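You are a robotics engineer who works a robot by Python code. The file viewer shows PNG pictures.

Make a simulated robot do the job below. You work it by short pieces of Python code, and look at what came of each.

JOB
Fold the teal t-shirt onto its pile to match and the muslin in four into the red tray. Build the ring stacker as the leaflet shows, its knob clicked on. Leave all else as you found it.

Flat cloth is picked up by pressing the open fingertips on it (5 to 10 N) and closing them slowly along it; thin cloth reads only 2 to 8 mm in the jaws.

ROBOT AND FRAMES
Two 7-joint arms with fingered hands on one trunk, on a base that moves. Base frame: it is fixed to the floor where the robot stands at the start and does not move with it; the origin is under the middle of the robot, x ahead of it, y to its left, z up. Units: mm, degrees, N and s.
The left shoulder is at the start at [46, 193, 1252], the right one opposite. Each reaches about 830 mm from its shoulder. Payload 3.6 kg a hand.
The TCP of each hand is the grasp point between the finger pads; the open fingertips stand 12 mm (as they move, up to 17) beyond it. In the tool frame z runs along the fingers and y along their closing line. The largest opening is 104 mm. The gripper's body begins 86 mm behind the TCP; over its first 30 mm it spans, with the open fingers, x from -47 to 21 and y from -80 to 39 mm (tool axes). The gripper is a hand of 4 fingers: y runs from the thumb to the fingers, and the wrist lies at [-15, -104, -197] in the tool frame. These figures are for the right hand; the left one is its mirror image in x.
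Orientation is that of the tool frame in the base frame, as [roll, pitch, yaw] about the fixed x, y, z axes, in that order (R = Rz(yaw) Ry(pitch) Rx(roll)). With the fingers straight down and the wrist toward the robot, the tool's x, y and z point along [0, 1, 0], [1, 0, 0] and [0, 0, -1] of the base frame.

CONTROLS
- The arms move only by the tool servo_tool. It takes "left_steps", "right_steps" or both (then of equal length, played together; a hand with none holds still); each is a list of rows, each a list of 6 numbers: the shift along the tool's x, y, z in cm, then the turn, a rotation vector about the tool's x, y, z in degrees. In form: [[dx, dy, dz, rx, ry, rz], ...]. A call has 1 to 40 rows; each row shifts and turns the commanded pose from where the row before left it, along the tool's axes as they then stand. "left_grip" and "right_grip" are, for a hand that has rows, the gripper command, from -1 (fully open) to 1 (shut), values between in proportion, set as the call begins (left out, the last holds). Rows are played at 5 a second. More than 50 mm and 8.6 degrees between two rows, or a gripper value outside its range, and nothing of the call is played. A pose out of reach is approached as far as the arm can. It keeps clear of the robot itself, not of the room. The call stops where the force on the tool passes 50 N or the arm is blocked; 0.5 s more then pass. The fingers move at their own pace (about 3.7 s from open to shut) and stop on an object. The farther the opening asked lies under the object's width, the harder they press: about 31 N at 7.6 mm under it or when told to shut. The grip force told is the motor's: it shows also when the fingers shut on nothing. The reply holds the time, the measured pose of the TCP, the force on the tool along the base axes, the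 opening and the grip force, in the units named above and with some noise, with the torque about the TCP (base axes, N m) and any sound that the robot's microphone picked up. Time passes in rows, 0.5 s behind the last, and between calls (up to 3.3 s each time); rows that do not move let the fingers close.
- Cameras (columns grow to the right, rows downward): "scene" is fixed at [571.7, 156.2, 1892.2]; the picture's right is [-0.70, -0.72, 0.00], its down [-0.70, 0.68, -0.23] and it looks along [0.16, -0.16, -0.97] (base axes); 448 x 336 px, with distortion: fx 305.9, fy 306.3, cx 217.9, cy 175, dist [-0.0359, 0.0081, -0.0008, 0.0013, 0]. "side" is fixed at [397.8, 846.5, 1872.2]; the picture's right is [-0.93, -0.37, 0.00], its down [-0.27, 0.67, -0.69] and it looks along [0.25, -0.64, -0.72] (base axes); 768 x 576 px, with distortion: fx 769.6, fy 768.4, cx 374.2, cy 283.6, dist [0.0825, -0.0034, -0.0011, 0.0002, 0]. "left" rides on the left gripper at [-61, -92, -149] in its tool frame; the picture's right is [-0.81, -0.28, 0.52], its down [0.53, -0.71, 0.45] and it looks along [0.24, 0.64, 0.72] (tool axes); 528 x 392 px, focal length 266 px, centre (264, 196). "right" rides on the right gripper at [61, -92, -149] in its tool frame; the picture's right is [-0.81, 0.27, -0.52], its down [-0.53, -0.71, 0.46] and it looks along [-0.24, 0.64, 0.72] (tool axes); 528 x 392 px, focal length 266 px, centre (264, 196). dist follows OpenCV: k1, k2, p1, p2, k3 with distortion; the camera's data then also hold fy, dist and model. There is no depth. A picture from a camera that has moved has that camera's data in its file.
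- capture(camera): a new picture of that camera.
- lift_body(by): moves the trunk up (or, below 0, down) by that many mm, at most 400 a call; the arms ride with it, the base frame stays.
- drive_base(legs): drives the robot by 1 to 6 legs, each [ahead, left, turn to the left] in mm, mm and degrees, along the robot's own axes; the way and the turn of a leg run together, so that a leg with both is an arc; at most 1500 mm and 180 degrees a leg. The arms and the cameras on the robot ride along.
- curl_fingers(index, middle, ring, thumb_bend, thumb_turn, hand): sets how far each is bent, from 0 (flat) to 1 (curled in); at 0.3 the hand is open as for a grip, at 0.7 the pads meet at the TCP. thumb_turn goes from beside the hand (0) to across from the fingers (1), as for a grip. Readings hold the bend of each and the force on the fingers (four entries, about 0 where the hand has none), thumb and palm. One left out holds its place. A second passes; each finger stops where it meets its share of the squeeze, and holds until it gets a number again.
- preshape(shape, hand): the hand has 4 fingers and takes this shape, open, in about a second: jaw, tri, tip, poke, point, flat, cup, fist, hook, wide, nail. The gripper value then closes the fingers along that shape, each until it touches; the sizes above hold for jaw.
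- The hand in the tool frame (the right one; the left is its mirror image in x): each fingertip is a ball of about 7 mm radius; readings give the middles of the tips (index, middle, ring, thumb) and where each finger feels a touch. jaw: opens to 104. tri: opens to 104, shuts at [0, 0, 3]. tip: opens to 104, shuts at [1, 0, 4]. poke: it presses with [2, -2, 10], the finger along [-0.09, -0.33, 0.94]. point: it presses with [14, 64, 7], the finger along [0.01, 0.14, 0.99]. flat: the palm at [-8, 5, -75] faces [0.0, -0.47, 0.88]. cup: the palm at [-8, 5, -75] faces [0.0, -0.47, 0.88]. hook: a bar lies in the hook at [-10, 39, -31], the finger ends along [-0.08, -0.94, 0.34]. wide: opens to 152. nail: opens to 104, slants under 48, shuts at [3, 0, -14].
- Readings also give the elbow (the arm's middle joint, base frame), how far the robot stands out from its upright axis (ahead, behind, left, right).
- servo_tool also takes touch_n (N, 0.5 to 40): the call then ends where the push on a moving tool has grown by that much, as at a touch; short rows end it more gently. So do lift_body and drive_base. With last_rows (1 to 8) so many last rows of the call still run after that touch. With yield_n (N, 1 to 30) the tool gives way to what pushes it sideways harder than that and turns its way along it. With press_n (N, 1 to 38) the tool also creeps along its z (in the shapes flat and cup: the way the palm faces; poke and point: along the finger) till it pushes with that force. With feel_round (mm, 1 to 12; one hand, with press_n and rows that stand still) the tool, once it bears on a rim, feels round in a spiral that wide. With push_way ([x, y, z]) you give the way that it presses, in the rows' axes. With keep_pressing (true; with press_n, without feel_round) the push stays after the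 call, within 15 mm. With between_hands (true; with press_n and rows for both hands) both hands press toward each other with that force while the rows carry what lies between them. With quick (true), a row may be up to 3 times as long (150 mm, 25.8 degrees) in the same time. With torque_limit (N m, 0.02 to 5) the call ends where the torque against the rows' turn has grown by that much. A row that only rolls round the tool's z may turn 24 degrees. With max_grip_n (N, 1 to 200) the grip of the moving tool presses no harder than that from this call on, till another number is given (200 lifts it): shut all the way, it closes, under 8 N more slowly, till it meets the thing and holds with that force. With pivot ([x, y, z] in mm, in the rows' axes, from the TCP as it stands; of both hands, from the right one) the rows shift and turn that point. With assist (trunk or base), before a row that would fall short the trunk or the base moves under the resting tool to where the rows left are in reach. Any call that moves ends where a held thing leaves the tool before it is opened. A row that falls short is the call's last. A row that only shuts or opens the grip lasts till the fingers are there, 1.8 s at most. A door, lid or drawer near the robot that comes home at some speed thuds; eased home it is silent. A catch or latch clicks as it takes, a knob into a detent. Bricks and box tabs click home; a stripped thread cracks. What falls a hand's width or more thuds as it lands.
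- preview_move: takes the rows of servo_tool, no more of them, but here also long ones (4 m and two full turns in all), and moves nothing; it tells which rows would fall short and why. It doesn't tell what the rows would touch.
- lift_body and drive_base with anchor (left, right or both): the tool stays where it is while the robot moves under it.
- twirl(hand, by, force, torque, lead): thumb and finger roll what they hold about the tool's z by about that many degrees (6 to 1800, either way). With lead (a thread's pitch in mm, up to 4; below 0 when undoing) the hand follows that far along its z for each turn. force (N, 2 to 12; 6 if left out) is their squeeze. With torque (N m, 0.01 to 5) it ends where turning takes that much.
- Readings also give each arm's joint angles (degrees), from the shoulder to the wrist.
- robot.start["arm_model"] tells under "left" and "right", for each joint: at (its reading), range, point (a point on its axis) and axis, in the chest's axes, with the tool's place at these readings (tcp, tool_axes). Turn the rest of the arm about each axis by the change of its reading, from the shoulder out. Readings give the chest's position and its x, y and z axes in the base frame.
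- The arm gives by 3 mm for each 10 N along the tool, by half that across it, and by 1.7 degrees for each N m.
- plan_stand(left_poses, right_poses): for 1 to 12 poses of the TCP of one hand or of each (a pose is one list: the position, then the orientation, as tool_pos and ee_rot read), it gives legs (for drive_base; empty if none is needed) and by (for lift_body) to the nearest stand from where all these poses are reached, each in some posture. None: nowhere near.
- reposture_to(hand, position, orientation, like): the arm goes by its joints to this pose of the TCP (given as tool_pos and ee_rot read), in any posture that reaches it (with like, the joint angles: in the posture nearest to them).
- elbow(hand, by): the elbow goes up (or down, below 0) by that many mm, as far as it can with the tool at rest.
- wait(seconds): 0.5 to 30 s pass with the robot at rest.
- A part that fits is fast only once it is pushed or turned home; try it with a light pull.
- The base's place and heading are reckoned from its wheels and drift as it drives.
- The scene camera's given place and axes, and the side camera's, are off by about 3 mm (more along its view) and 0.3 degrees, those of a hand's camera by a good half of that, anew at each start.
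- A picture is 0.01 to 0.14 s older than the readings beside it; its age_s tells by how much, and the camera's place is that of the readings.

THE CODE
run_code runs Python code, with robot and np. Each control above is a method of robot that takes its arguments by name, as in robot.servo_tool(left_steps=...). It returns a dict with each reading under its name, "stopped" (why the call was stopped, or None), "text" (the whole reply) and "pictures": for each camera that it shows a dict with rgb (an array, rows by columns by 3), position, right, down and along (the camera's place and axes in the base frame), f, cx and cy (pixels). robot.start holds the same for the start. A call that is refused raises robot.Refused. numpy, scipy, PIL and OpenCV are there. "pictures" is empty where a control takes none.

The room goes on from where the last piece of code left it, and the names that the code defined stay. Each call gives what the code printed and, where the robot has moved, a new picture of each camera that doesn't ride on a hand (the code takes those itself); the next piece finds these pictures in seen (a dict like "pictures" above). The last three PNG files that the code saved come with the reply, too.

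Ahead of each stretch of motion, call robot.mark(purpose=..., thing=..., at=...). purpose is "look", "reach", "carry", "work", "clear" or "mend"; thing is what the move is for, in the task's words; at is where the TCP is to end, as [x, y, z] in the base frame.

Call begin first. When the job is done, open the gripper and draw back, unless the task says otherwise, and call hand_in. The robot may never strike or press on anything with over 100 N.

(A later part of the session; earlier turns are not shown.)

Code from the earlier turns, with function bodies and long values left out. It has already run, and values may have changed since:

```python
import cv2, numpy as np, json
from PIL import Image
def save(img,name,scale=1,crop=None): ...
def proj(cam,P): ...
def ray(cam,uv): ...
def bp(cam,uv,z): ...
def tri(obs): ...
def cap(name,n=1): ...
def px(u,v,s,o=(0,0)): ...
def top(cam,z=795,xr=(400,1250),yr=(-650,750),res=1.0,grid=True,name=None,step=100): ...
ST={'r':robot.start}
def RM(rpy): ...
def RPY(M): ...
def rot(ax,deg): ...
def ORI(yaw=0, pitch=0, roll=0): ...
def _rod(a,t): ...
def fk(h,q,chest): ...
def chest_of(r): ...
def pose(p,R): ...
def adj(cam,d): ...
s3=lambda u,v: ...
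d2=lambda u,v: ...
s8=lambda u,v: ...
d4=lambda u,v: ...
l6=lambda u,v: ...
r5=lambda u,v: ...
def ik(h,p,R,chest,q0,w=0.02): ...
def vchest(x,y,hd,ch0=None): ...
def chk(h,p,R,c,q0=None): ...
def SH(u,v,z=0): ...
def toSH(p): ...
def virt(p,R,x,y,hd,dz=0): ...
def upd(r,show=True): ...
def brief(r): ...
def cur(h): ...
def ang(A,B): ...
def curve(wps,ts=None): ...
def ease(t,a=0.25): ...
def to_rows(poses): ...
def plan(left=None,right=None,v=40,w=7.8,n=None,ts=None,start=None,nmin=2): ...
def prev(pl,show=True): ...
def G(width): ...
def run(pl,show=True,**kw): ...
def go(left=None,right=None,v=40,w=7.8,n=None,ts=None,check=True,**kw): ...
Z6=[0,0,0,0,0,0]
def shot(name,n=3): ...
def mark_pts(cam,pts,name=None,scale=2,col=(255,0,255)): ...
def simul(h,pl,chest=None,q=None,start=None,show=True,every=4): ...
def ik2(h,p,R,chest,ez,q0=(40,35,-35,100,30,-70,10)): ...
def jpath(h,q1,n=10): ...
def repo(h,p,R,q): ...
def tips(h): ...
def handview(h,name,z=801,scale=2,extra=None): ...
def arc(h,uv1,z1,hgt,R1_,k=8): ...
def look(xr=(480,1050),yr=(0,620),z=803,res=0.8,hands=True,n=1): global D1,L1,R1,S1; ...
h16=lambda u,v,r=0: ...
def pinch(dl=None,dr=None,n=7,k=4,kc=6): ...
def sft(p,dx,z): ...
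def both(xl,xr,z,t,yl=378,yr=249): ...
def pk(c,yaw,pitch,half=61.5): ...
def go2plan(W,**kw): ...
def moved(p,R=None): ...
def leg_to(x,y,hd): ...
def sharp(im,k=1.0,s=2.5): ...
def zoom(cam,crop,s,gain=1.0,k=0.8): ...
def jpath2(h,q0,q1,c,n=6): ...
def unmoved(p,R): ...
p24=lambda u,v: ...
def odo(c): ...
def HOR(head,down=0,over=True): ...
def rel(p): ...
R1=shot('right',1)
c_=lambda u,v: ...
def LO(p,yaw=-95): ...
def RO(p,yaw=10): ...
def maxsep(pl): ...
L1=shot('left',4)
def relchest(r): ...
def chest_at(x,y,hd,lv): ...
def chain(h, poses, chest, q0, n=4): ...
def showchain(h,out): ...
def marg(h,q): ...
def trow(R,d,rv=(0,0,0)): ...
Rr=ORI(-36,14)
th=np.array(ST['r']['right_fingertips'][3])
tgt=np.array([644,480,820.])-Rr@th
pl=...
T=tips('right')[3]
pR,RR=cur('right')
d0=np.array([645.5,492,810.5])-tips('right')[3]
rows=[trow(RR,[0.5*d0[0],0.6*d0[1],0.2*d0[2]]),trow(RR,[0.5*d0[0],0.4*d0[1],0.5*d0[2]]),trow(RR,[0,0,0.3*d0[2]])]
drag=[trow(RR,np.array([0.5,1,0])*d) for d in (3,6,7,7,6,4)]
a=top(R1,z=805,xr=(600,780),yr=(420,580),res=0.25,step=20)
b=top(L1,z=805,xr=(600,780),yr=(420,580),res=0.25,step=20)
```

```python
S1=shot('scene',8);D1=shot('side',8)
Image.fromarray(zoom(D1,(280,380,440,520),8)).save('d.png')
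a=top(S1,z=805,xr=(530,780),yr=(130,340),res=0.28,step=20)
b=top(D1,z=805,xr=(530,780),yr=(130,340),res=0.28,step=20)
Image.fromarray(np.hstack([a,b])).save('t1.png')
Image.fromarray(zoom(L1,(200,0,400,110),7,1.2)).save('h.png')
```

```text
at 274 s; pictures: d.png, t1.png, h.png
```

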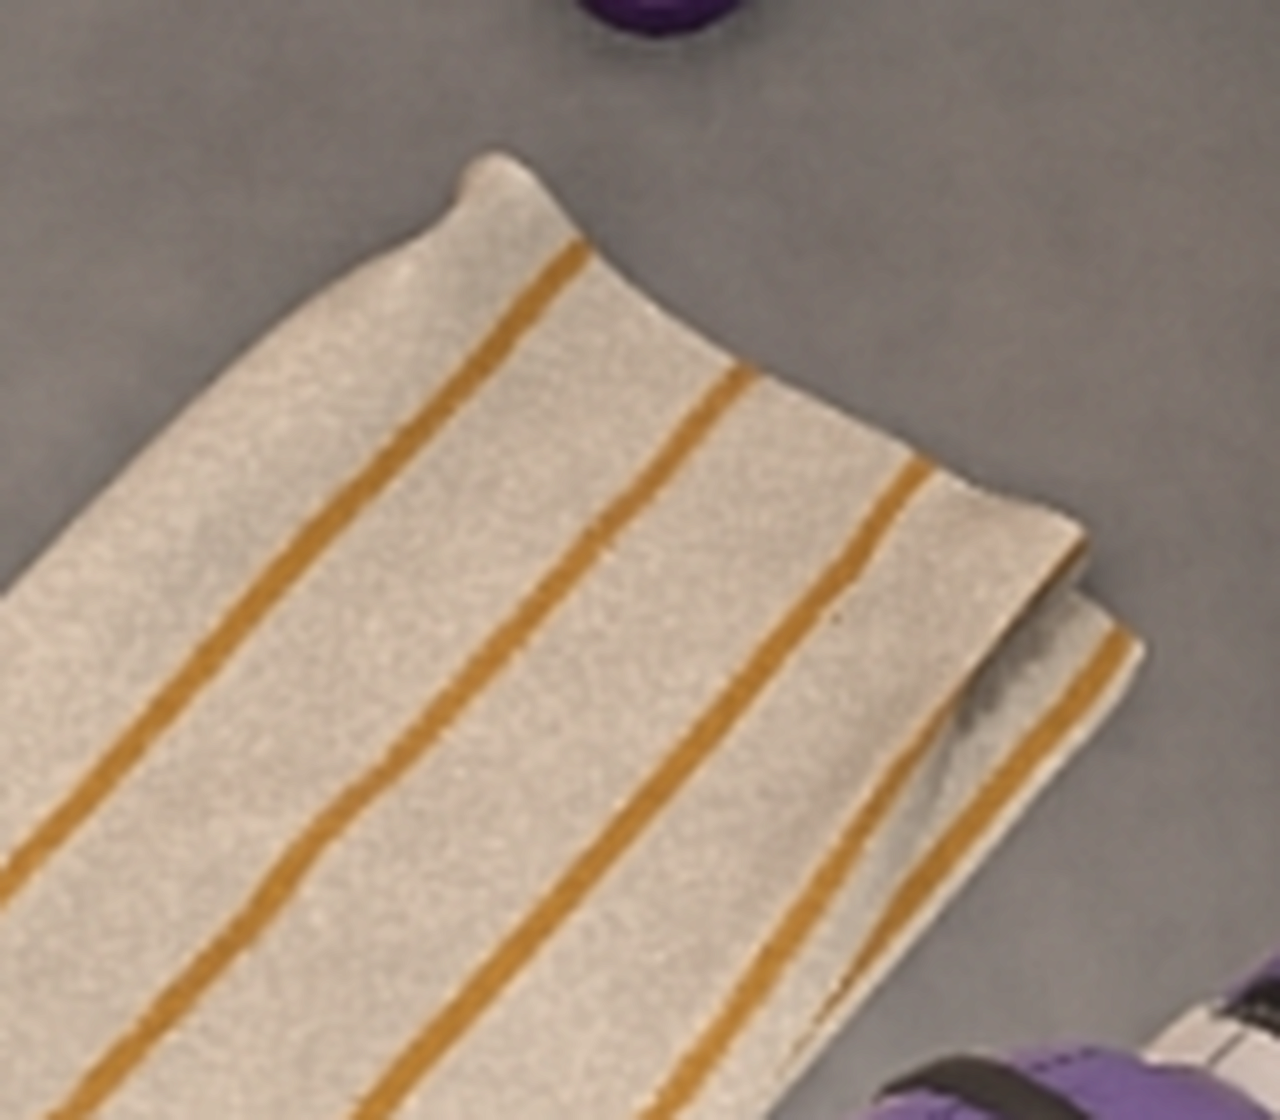

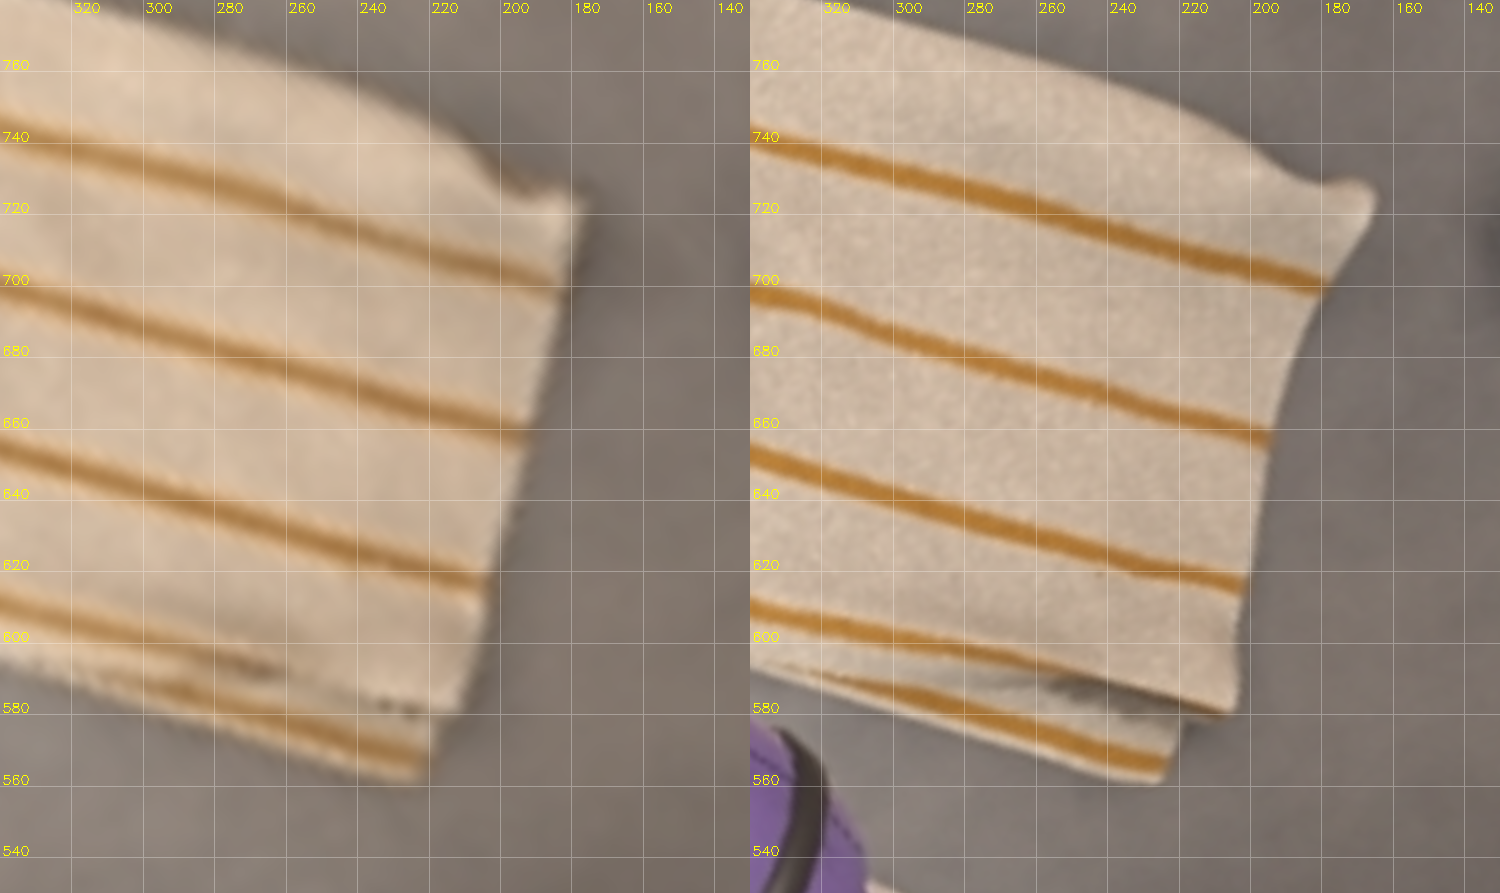

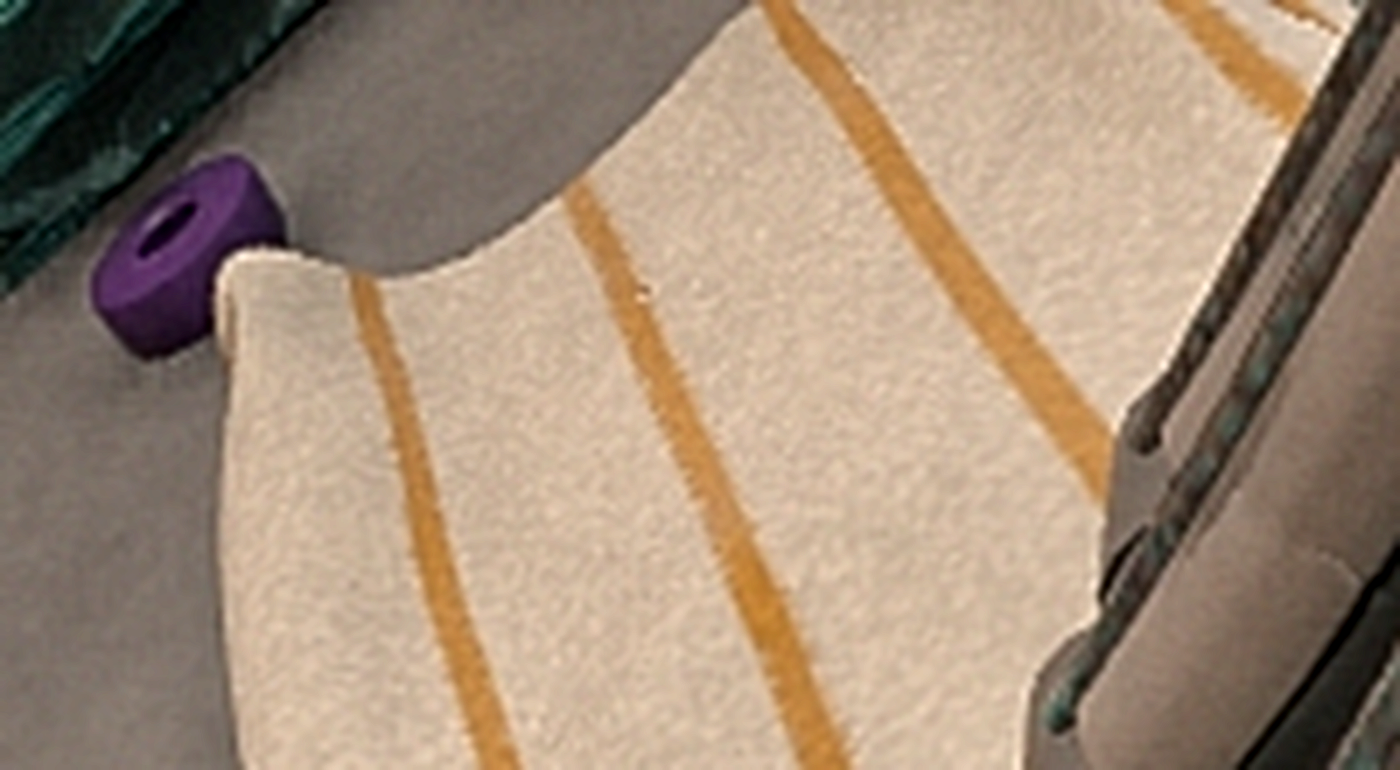

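```python
robot.mark(purpose='mend',thing='muslin (open the pleat at the fold end)',at=[806,482,850])
pL,RL=cur('left');pR,RR=cur('right')
hold=np.array([738,272,0.])
pl=plan(left=[(pL+[0,6,2],RL),(pL+[1,16,10],RL),(pL+[2,22,38],ORI(-88)),(pL+[4,24,42],ORI(-75))],
        right=[(pR+[-2,0,20],ORI(-35,13)),(pR+[5,-50,45],ORI(-26,10)),(hold+[-10,40,852],ORI(-4,3)),(hold+[0,0,824],ORI(3,2))],v=36,ts=[0,1.6,3,5.5,7.5])
assert prev(pl)
simul('right',pl)
run(pl,left_grip=G(40),right_grip=G(22))
look(xr=(540,880),yr=(150,600),res=0.5,n=3)
a=top(R1,z=808,xr=(660,860),yr=(400,590),res=0.27,step=20)
b=top(L1,z=808,xr=(660,860),yr=(400,590),res=0.27,step=20)
Image.fromarray(np.hstack([a,b])).save('d.png')
```

```text
rows 20 every row is in reach
r 0 [686. 507. 822.] [ 46. -12. -81.  75. -23. -98.  95.] 0.0 [ 418.  329. 1009.]
r 4 [684. 507. 837.] [  47.  -11.  -81.   79.  -22. -100.   93.] 0.0 [ 420.  324. 1010.]
r 8 [694. 445. 867.] [ 51.   4. -76.  98. -12. -96.  80.] 0.0 [ 422.  236. 1013.]
r 12 [726. 321. 854.] [ 58.  27. -70. 101.  12. -70.  60.] 0.0 [ 401.  117. 1054.]
r 16 [737. 276. 832.] [ 60.  32. -71.  94.  22. -56.  49.] 0.0 [ 393.   92. 1070.]
r 19 [738. 272. 824.] [ 60.  32. -71.  92.  24. -53.  47.] 0.0 [ 393.   91. 1071.]
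t 280.4 stopped: None
  l [805.4, 488.7, 851.6] [-179.7, -0.1, 14.7] F [0.5, 0.0, 0.0] w 37.6 gf 0.2 q [48, 35, -34, 83, 66, -64, -40] elb [560.0, 764.0, 1052.0]
  r [737.7, 272.4, 824.1] [177.7, -0.2, 92.9] F [-0.7, -0.1, -0.2] w 20.3 gf 0.1 q [64, 33, -78, 93, 24, -51, 52] elb [401.0, 83.0, 1086.0]
  * left joints allow a turn about the tool's z of : [80.0, -200.0]
  * right joints allow a turn about the tool's z of : [130.0, -30.0]
at 280 s; pictures: scene, side, t1.png, h.png, d.png
```

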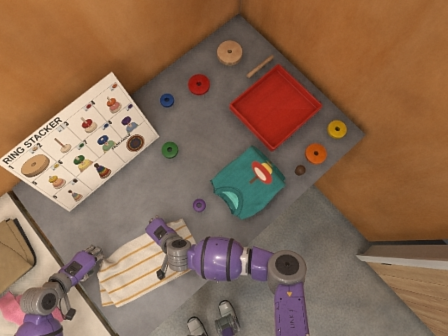

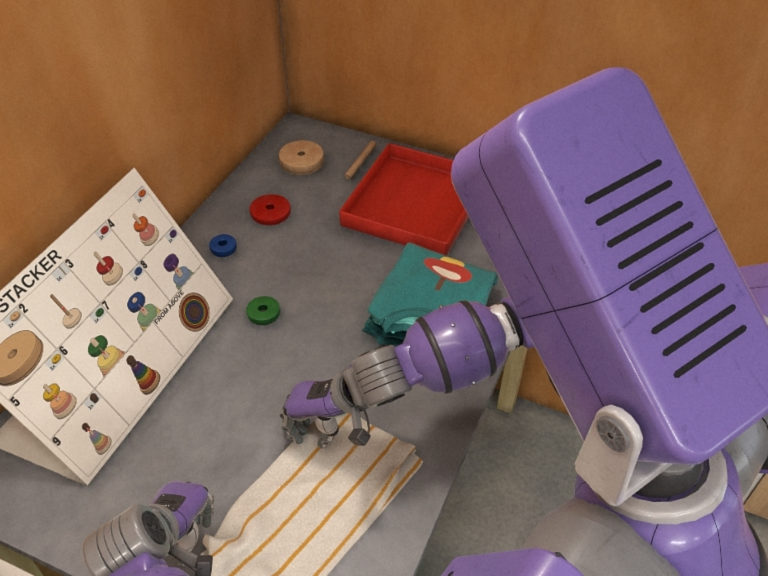

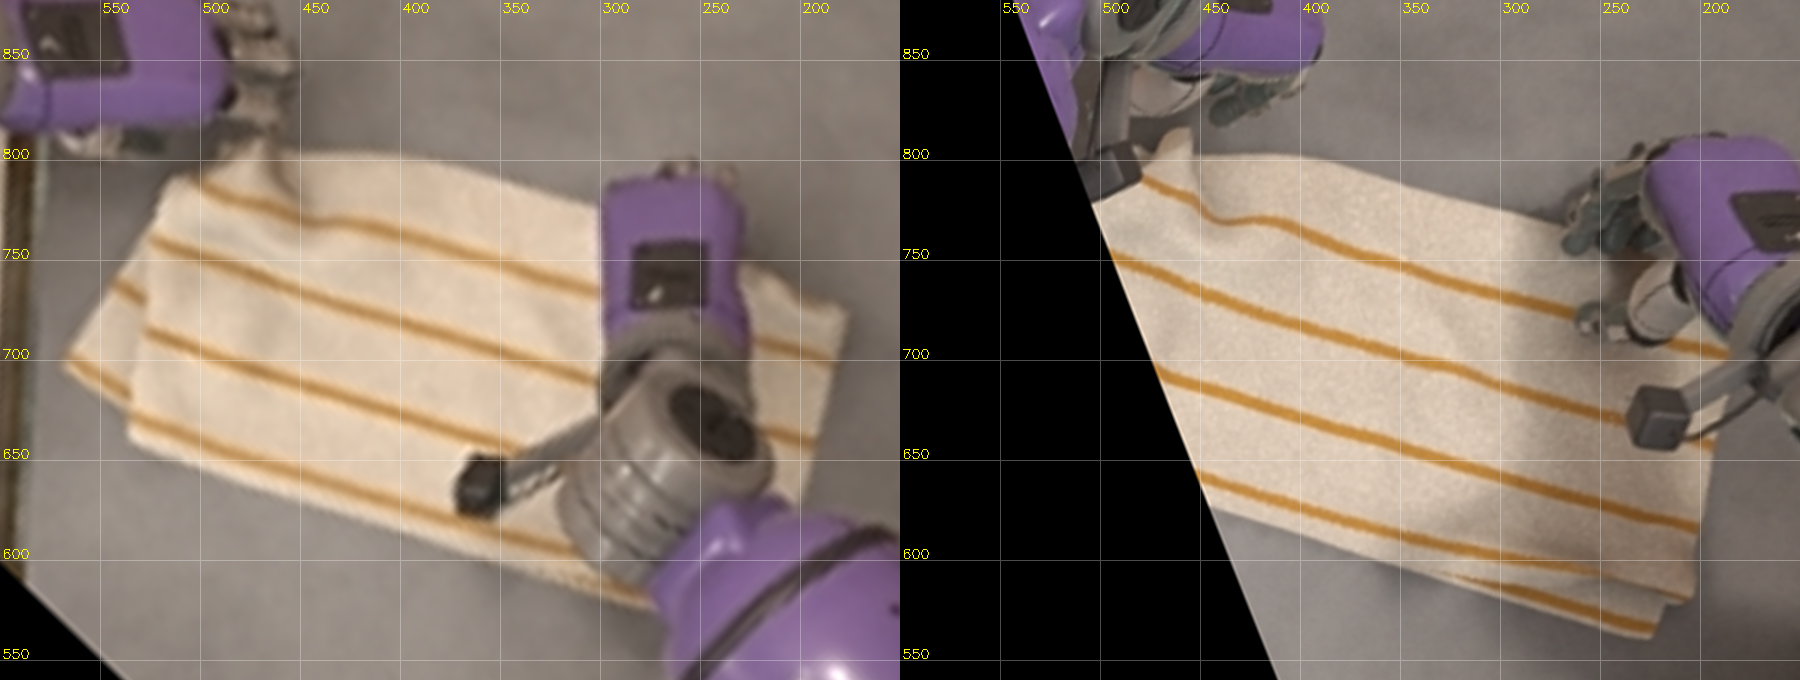

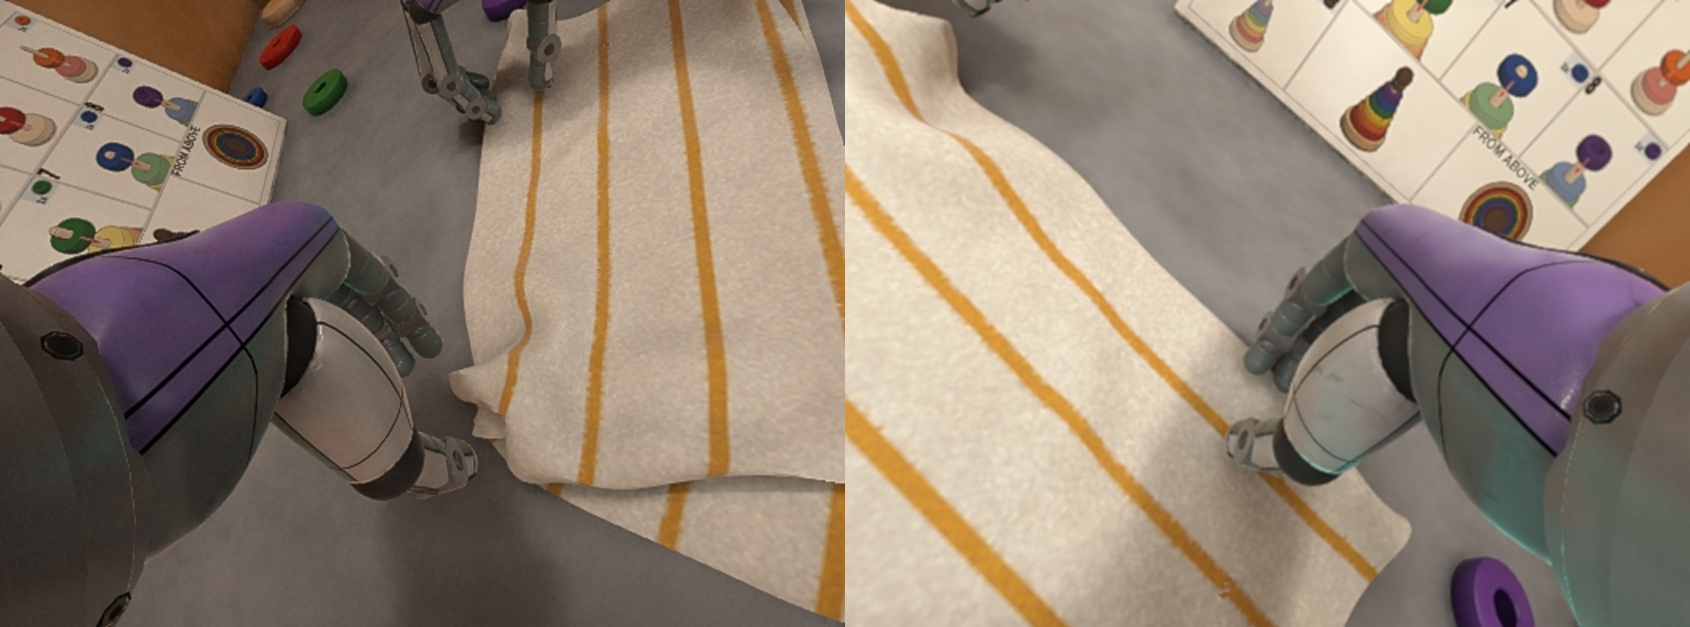

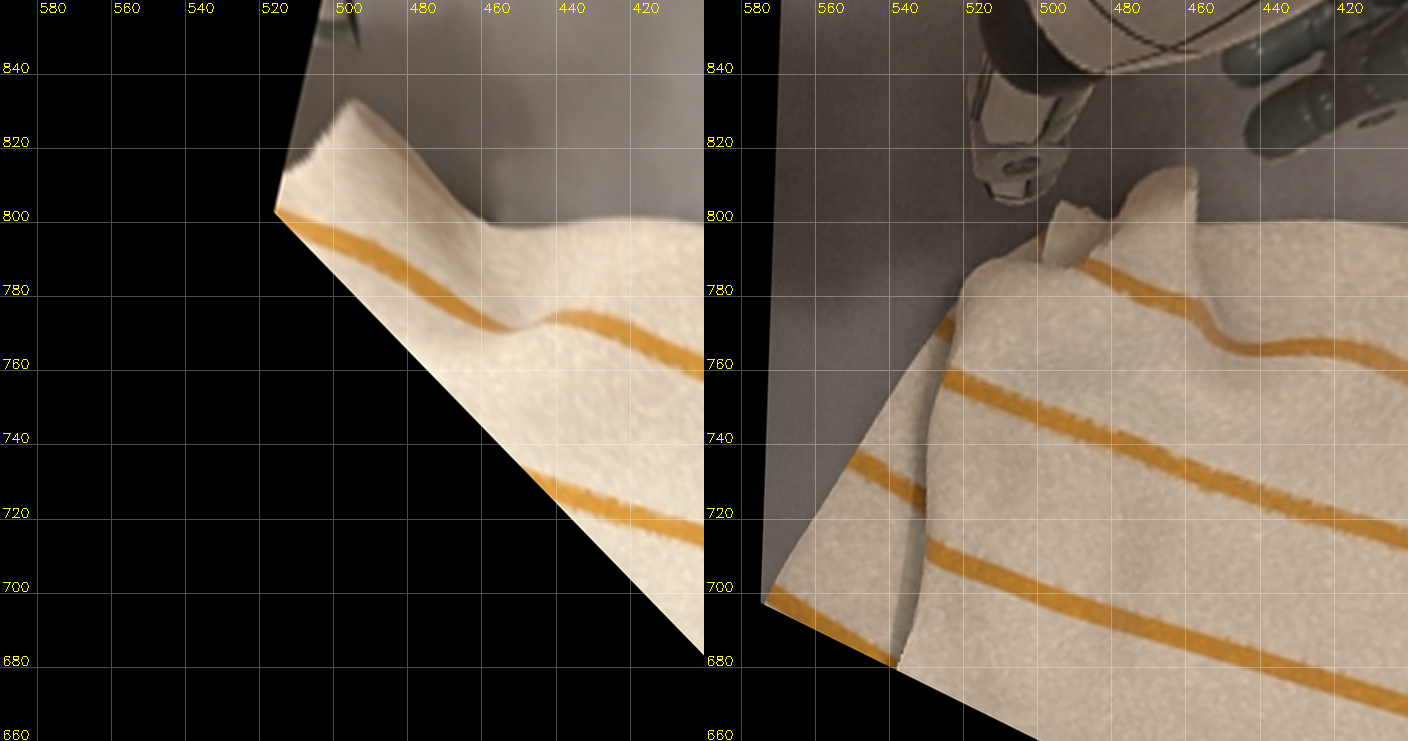

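```python
OFF=np.array([1.5,7,0])
robot.mark(purpose='mend',thing='muslin (lift it by the fold so both layers hang even)',at=[796,441,815])
pL,RL=cur('left');pR,RR=cur('right')
tl=np.array([794,432,0.])+OFF;tr=np.array([739,229,0.])+OFF
pl=plan(left=[((pL+tl+[0,0,852])/2,ORI(-50)),(tl+[0,2,844],ORI(-26)),(tl+[0,0,820],ORI(-22))],
        right=[(pR+[0,-10,14],ORI(0)),(tr+[0,2,838],ORI(-7)),(tr+[0,0,820],ORI(-9))],v=25,ts=[0,1,2,2.8])
assert prev(pl)
simul('left',pl)
run(pl,left_grip=G(30),right_grip=G(30))
print(tips('left').round(),tips('right').round())
look(xr=(540,880),yr=(150,600),res=0.5,n=2)
```

```text
rows 13 every row is in reach
l 0 [805. 488. 852.] [ 47.  35. -34.  84.  65. -64. -38.] 0.0 [ 559.  764. 1051.]
l 4 [801. 465. 852.] [ 41.  30. -31.  94.  41. -62.  -5.] 0.0 [ 534.  751. 1026.]
l 8 [796. 441. 842.] [ 37.  19. -29.  97.  12. -70.  24.] 0.0 [507. 703. 995.]
l 12 [796. 439. 820.] [ 35.  17. -30.  93.   8. -67.  27.] 0.0 [499. 695. 990.]
t 283.2 stopped: None
  l [795.2, 439.3, 820.0] [179.9, 0.2, 68.1] F [0.0, 0.2, 0.3] w 30.8 gf 0.1 q [36, 19, -31, 93, 9, -67, 28] elb [503.0, 699.0, 992.0]
  r [740.4, 235.3, 821.2] [180.0, 0.0, 81.2] F [-0.5, 0.0, 0.1] w 27.7 gf 0.1 q [63, 34, -74, 90, 23, -57, 58] elb [398.0, 83.0, 1083.0]
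  * left joints allow a turn about the tool's z of : [110.0, -120.0]
  * right joints allow a turn about the tool's z of : [110.0, -40.0]
[[813. 425. 816.]
 [820. 442. 816.]
 [827. 456. 820.]
 [774. 447. 817.]] [[764. 238. 817.]
 [760. 221. 818.]
 [759. 205. 821.]
 [718. 239. 818.]]
at 283 s; pictures: scene, side, t1.png, h.png
```

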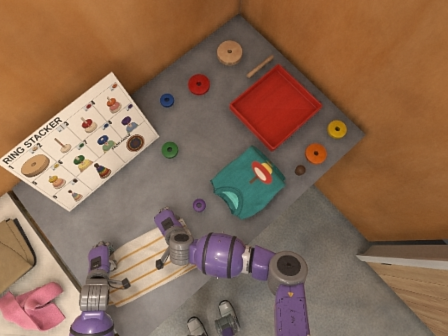

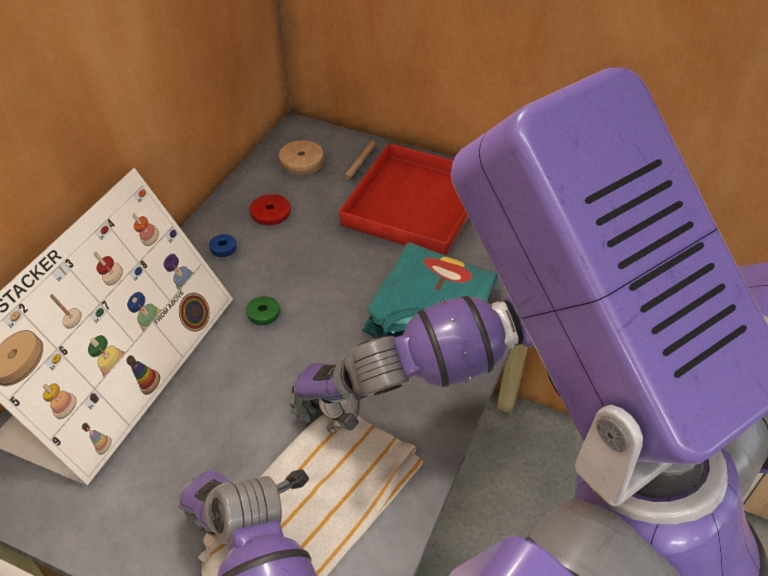

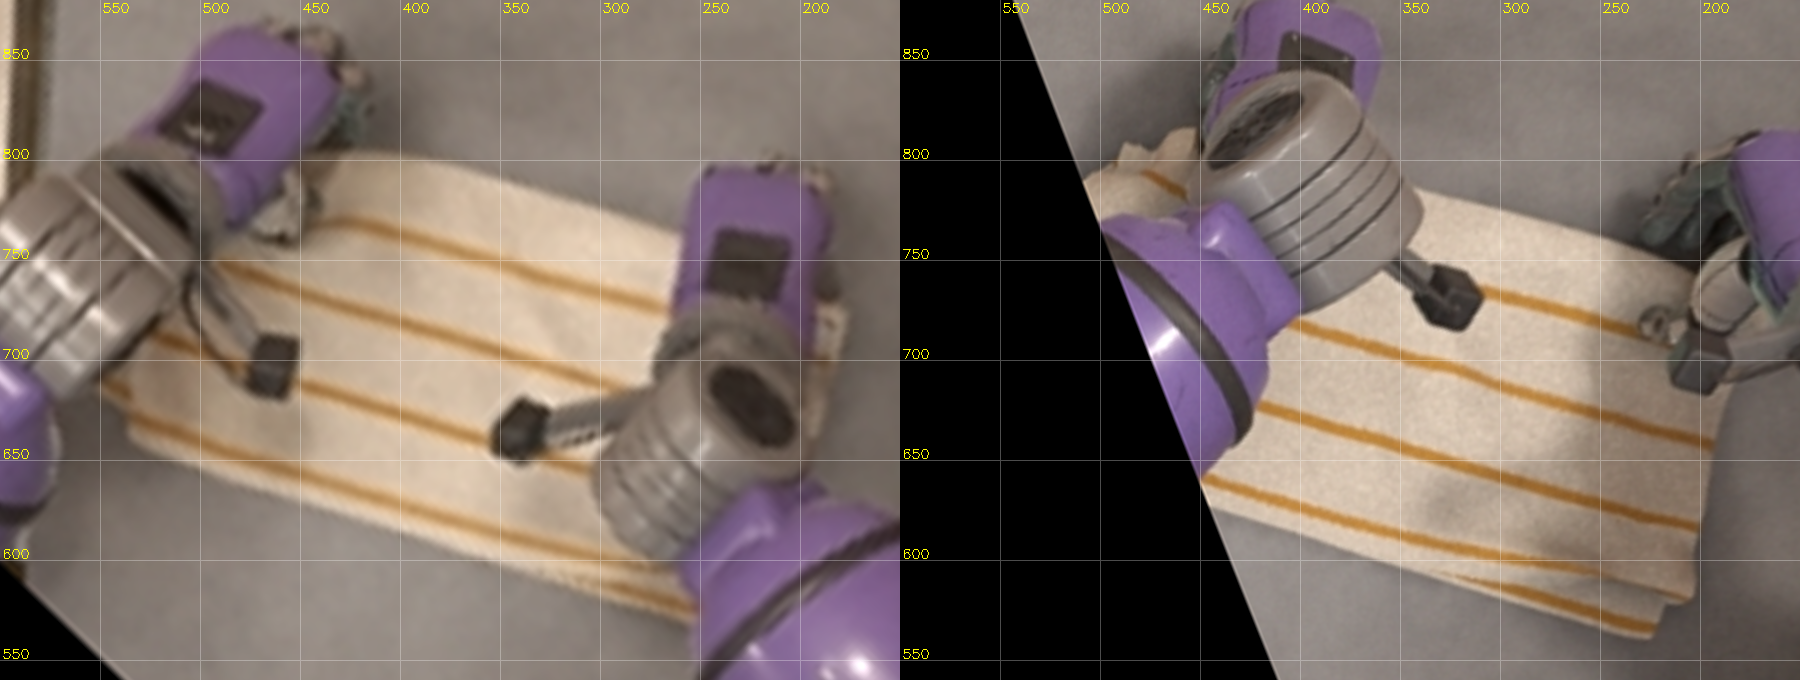

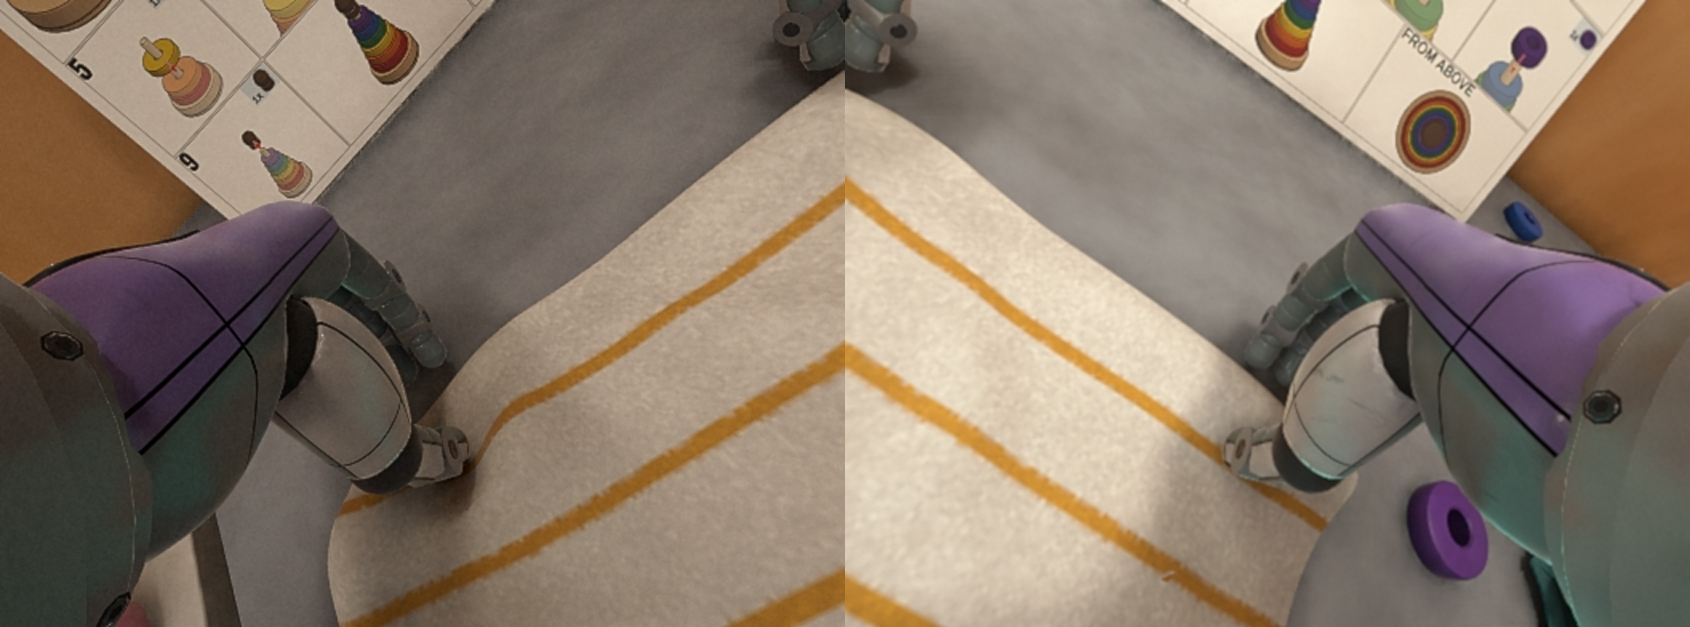

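```python
pinch(dl=[0,0,6],dr=[0,0,7],n=6,k=3,kc=6)
pL,RL=cur('left');pR,RR=cur('right')
sep=np.linalg.norm(pL-pR);print('sep',sep)
# lift and turn the fold line to lie along y
def fl(c,ang,z,pitch):
    d=rot([0,0,1],ang)@(pL-pR)*[1,1,0]/2*(sep+1)/sep;M=rot([0,0,1],ang);e=d/np.linalg.norm(d)
    P=rot(e,-pitch)
    return (np.r_[c,z]+d,P@M@RL),(np.r_[c,z]-d,P@M@RR)
c0=((pL+pR)/2)[:2]
W=[fl(c0+[-4,0],1,850,5),fl([725,332],8,940,22),fl([690,322],14,1030,35)]
pl=plan(left=[w[0] for w in W],right=[w[1] for w in W],v=24)
assert prev(pl);simul('left',pl,every=8);simul('right',pl,every=8)
robot.mark(purpose='mend',thing='muslin (lift it by the fold so both layers hang even)',at=[float(x) for x in W[-1][0][0]])
run(pl)
look(xr=(540,880),yr=(100,600),res=0.55,n=2)
Image.fromarray(cv2.resize(D1['rgb'][200:576,100:500],None,fx=2.5,fy=2.5,interpolation=cv2.INTER_CUBIC)).save('d.png')
```

```text
t 284.5 stopped: None
  l [795.1, 438.7, 812.3] [180.0, 0.2, 68.1] F [-0.2, 1.0, 8.4] w 30.1 gf 0.0 q [36, 18, -31, 92, 9, -65, 28] elb [502.0, 697.0, 992.0]
  r [740.2, 236.0, 812.9] [179.9, 0.2, 80.8] F [-0.9, -0.9, 6.7] w 30.1 gf 0.0 q [62, 33, -74, 89, 22, -56, 59] elb [398.0, 88.0, 1079.0]
  * left_mean force : [-0.08, 0.53, 6.67]
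  * right_mean force : [-1.26, -0.26, 7.34]
  * left joints allow a turn about the tool's z of : [110.0, -120.0]
  * right joints allow a turn about the tool's z of : [110.0, -40.0]
t 287.8 stopped: None
  l [795.9, 438.6, 813.3] [179.6, 0.2, 68.1] F [-0.4, 0.9, 7.4] w 0.0 gf 25.3 q [36, 18, -31, 92, 8, -65, 28] elb [501.0, 698.0, 991.0]
  r [741.0, 235.7, 813.0] [179.6, 0.2, 80.9] F [-0.1, 0.1, 5.3] w 0.0 gf 25.0 q [62, 33, -74, 89, 21, -56, 59] elb [398.0, 87.0, 1078.0]
  * left_mean force : [0.68, 0.17, 5.77]
  * right_mean force : [-0.78, -0.03, 5.97]
  * left joints allow a turn about the tool's z of : [110.0, -120.0]
  * right joints allow a turn about the tool's z of : [110.0, -40.0]
sep 210.19636057743725
rows 14 every row is in reach
l 0 [796. 439. 817.] [ 35.  18. -31.  93.   8. -65.  29.] 0.0 [500. 699. 991.]
l 8 [726. 435. 963.] [ 21.  16. -36. 129. -28. -78.  41.] 0.0 [427. 707. 967.]
l 13 [ 692.  428. 1030.] [ 21.  11. -44. 137. -46. -85.  39.] 0.0 [413. 678. 960.]
r 0 [741. 236. 816.] [ 62.  33. -74.  90.  21. -57.  59.] 0.0 [ 396.   86. 1079.]
r 8 [706. 225. 962.] [ 58.  53. -68. 123.  -0. -54.  67.] 0.0 [ 315.   21. 1118.]
r 13 [ 688.  216. 1030.] [ 56.  63. -64. 133.  -6. -48.  70.] 0.0 [ 2.780e+02 -1.000e+00  1.149e+03]
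t 291.0 stopped: None
  l [693.1, 426.7, 1027.0] [145.0, -4.0, 83.1] F [-1.0, -1.3, -0.1] w 0.0 gf 3.2 q [24, 14, -47, 137, -45, -88, 42] elb [431.0, 687.0, 965.0]
  r [688.9, 216.0, 1027.4] [145.0, 3.7, 93.8] F [-0.5, -1.1, -0.3] w 0.0 gf 24.7 q [56, 62, -63, 133, -5, -47, 69] elb [278.0, -1.0, 1146.0]
  * left joints allow a turn about the tool's z of : [330.0, -40.0]
  * right joints allow a turn about the tool's z of : [100.0, -50.0]
at 297 s; pictures: scene, side, t1.png, h.png, d.png
```

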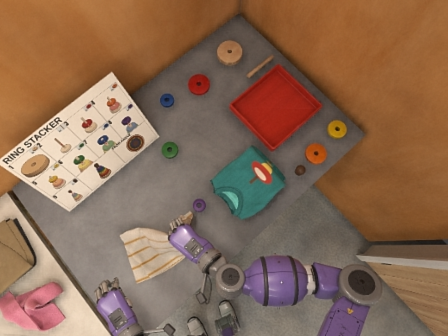

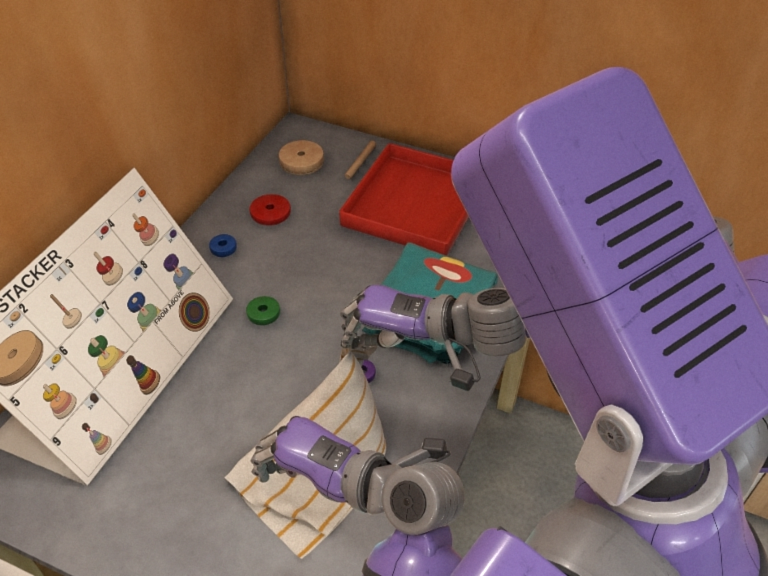

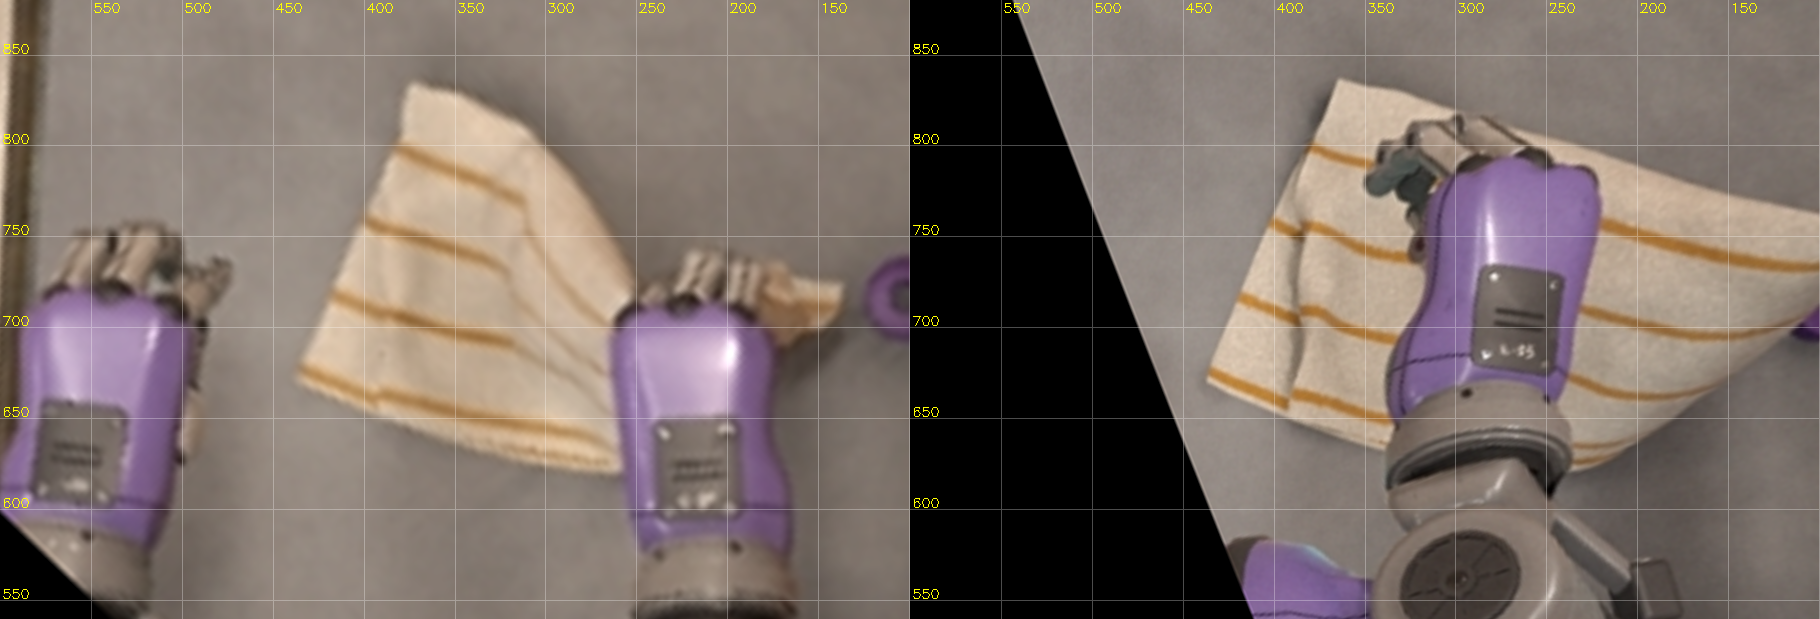

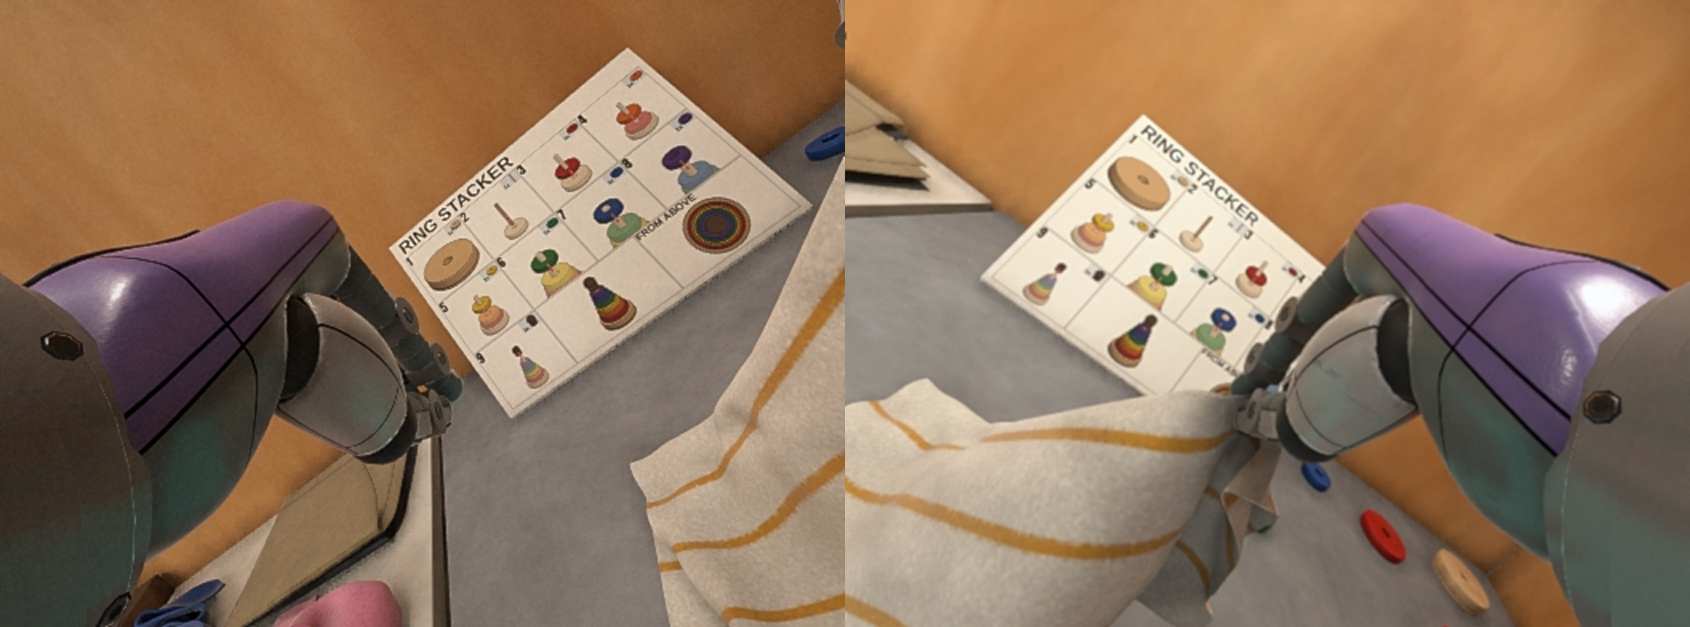

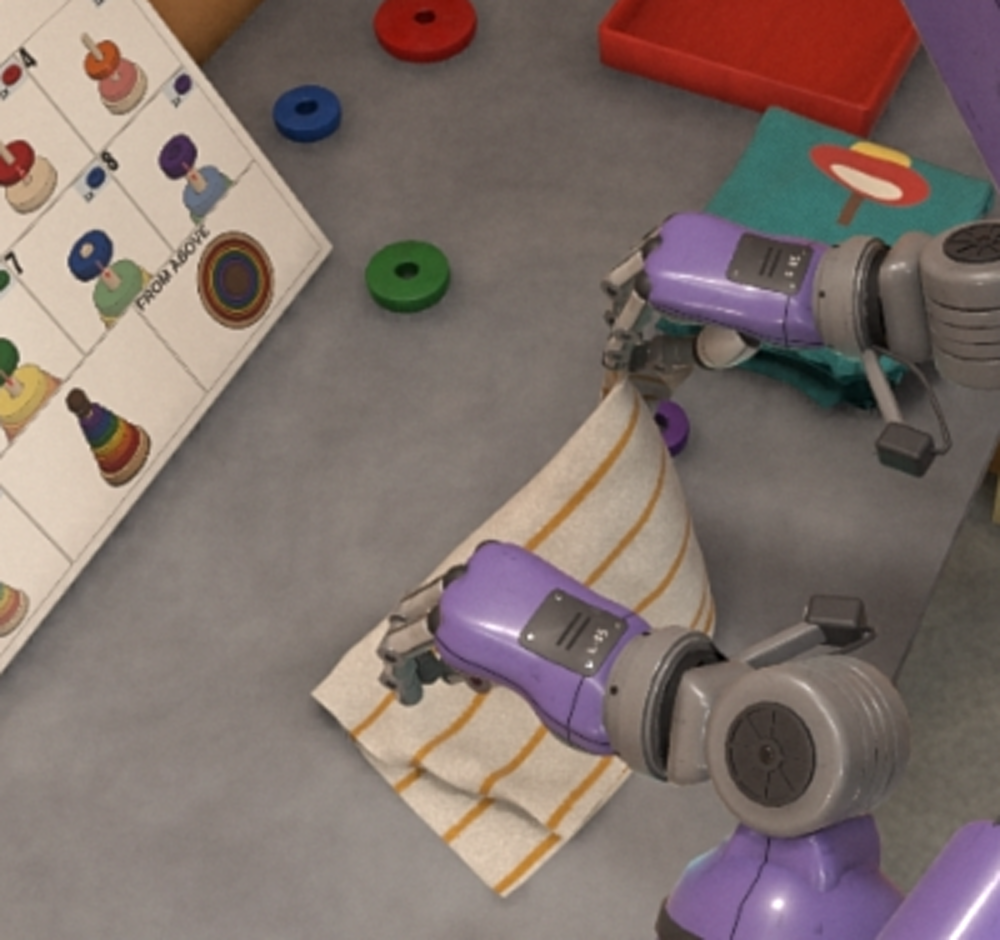

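```python
S1=shot('scene',4);D1=shot('side',4)
a=top(S1,z=805,xr=(640,880),yr=(260,460),res=0.3,step=20);b=top(D1,z=805,xr=(640,880),yr=(260,460),res=0.3,step=20)
Image.fromarray(np.hstack([a,b])).save('d.png')
robot.mark(purpose='mend',thing='muslin (re-pinch the left end of the fold)',at=[812,365,815])
tl=np.array([811,358,0.])+OFF
pl=plan(left=[(tl+[-25,22,900],ORI(-20,10)),(tl+[0,0,826],ORI(-24))],v=36)
assert prev(pl);simul('left',pl,every=8)
run(pl,left_grip=G(36))
print(tips('left').round())
look(xr=(540,880),yr=(100,600),res=0.55,n=2)
Image.fromarray(top(L1,z=806,xr=(700,880),yr=(280,460),res=0.25,step=20)).save('d.png')
```

```text
rows 10 every row is in reach
l 0 [ 698.  425. 1022.] [ 24.  14. -46. 136. -43. -87.  42.] 0.0 [434. 687. 965.]
l 8 [811. 367. 832.] [ 44.   9. -34.  83.   5. -67.  28.] 0.0 [ 525.  637. 1002.]
l 9 [812. 365. 826.] [ 44.   9. -34.  81.   5. -66.  28.] 0.0 [ 528.  634. 1004.]
t 309.2 stopped: None
  l [811.4, 364.8, 825.7] [-179.8, 0.1, 65.9] F [-0.3, -0.2, 0.4] w 33.7 gf 0.2 q [46, 11, -38, 81, 8, -66, 31] elb [537.0, 643.0, 1009.0]
  r [688.9, 216.1, 1027.3] [145.0, 3.7, 93.8] F [-0.4, -0.8, -0.2] w 0.0 gf 25.3 q [56, 62, -63, 133, -5, -48, 69] elb [278.0, -1.0, 1146.0]
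  * left joints allow a turn about the tool's z of : [90.0, -90.0]
[[831. 349. 822.]
 [839. 364. 822.]
 [847. 379. 825.]
 [788. 375. 821.]]
at 315 s; pictures: scene, side, t1.png, h.png, d.png
```

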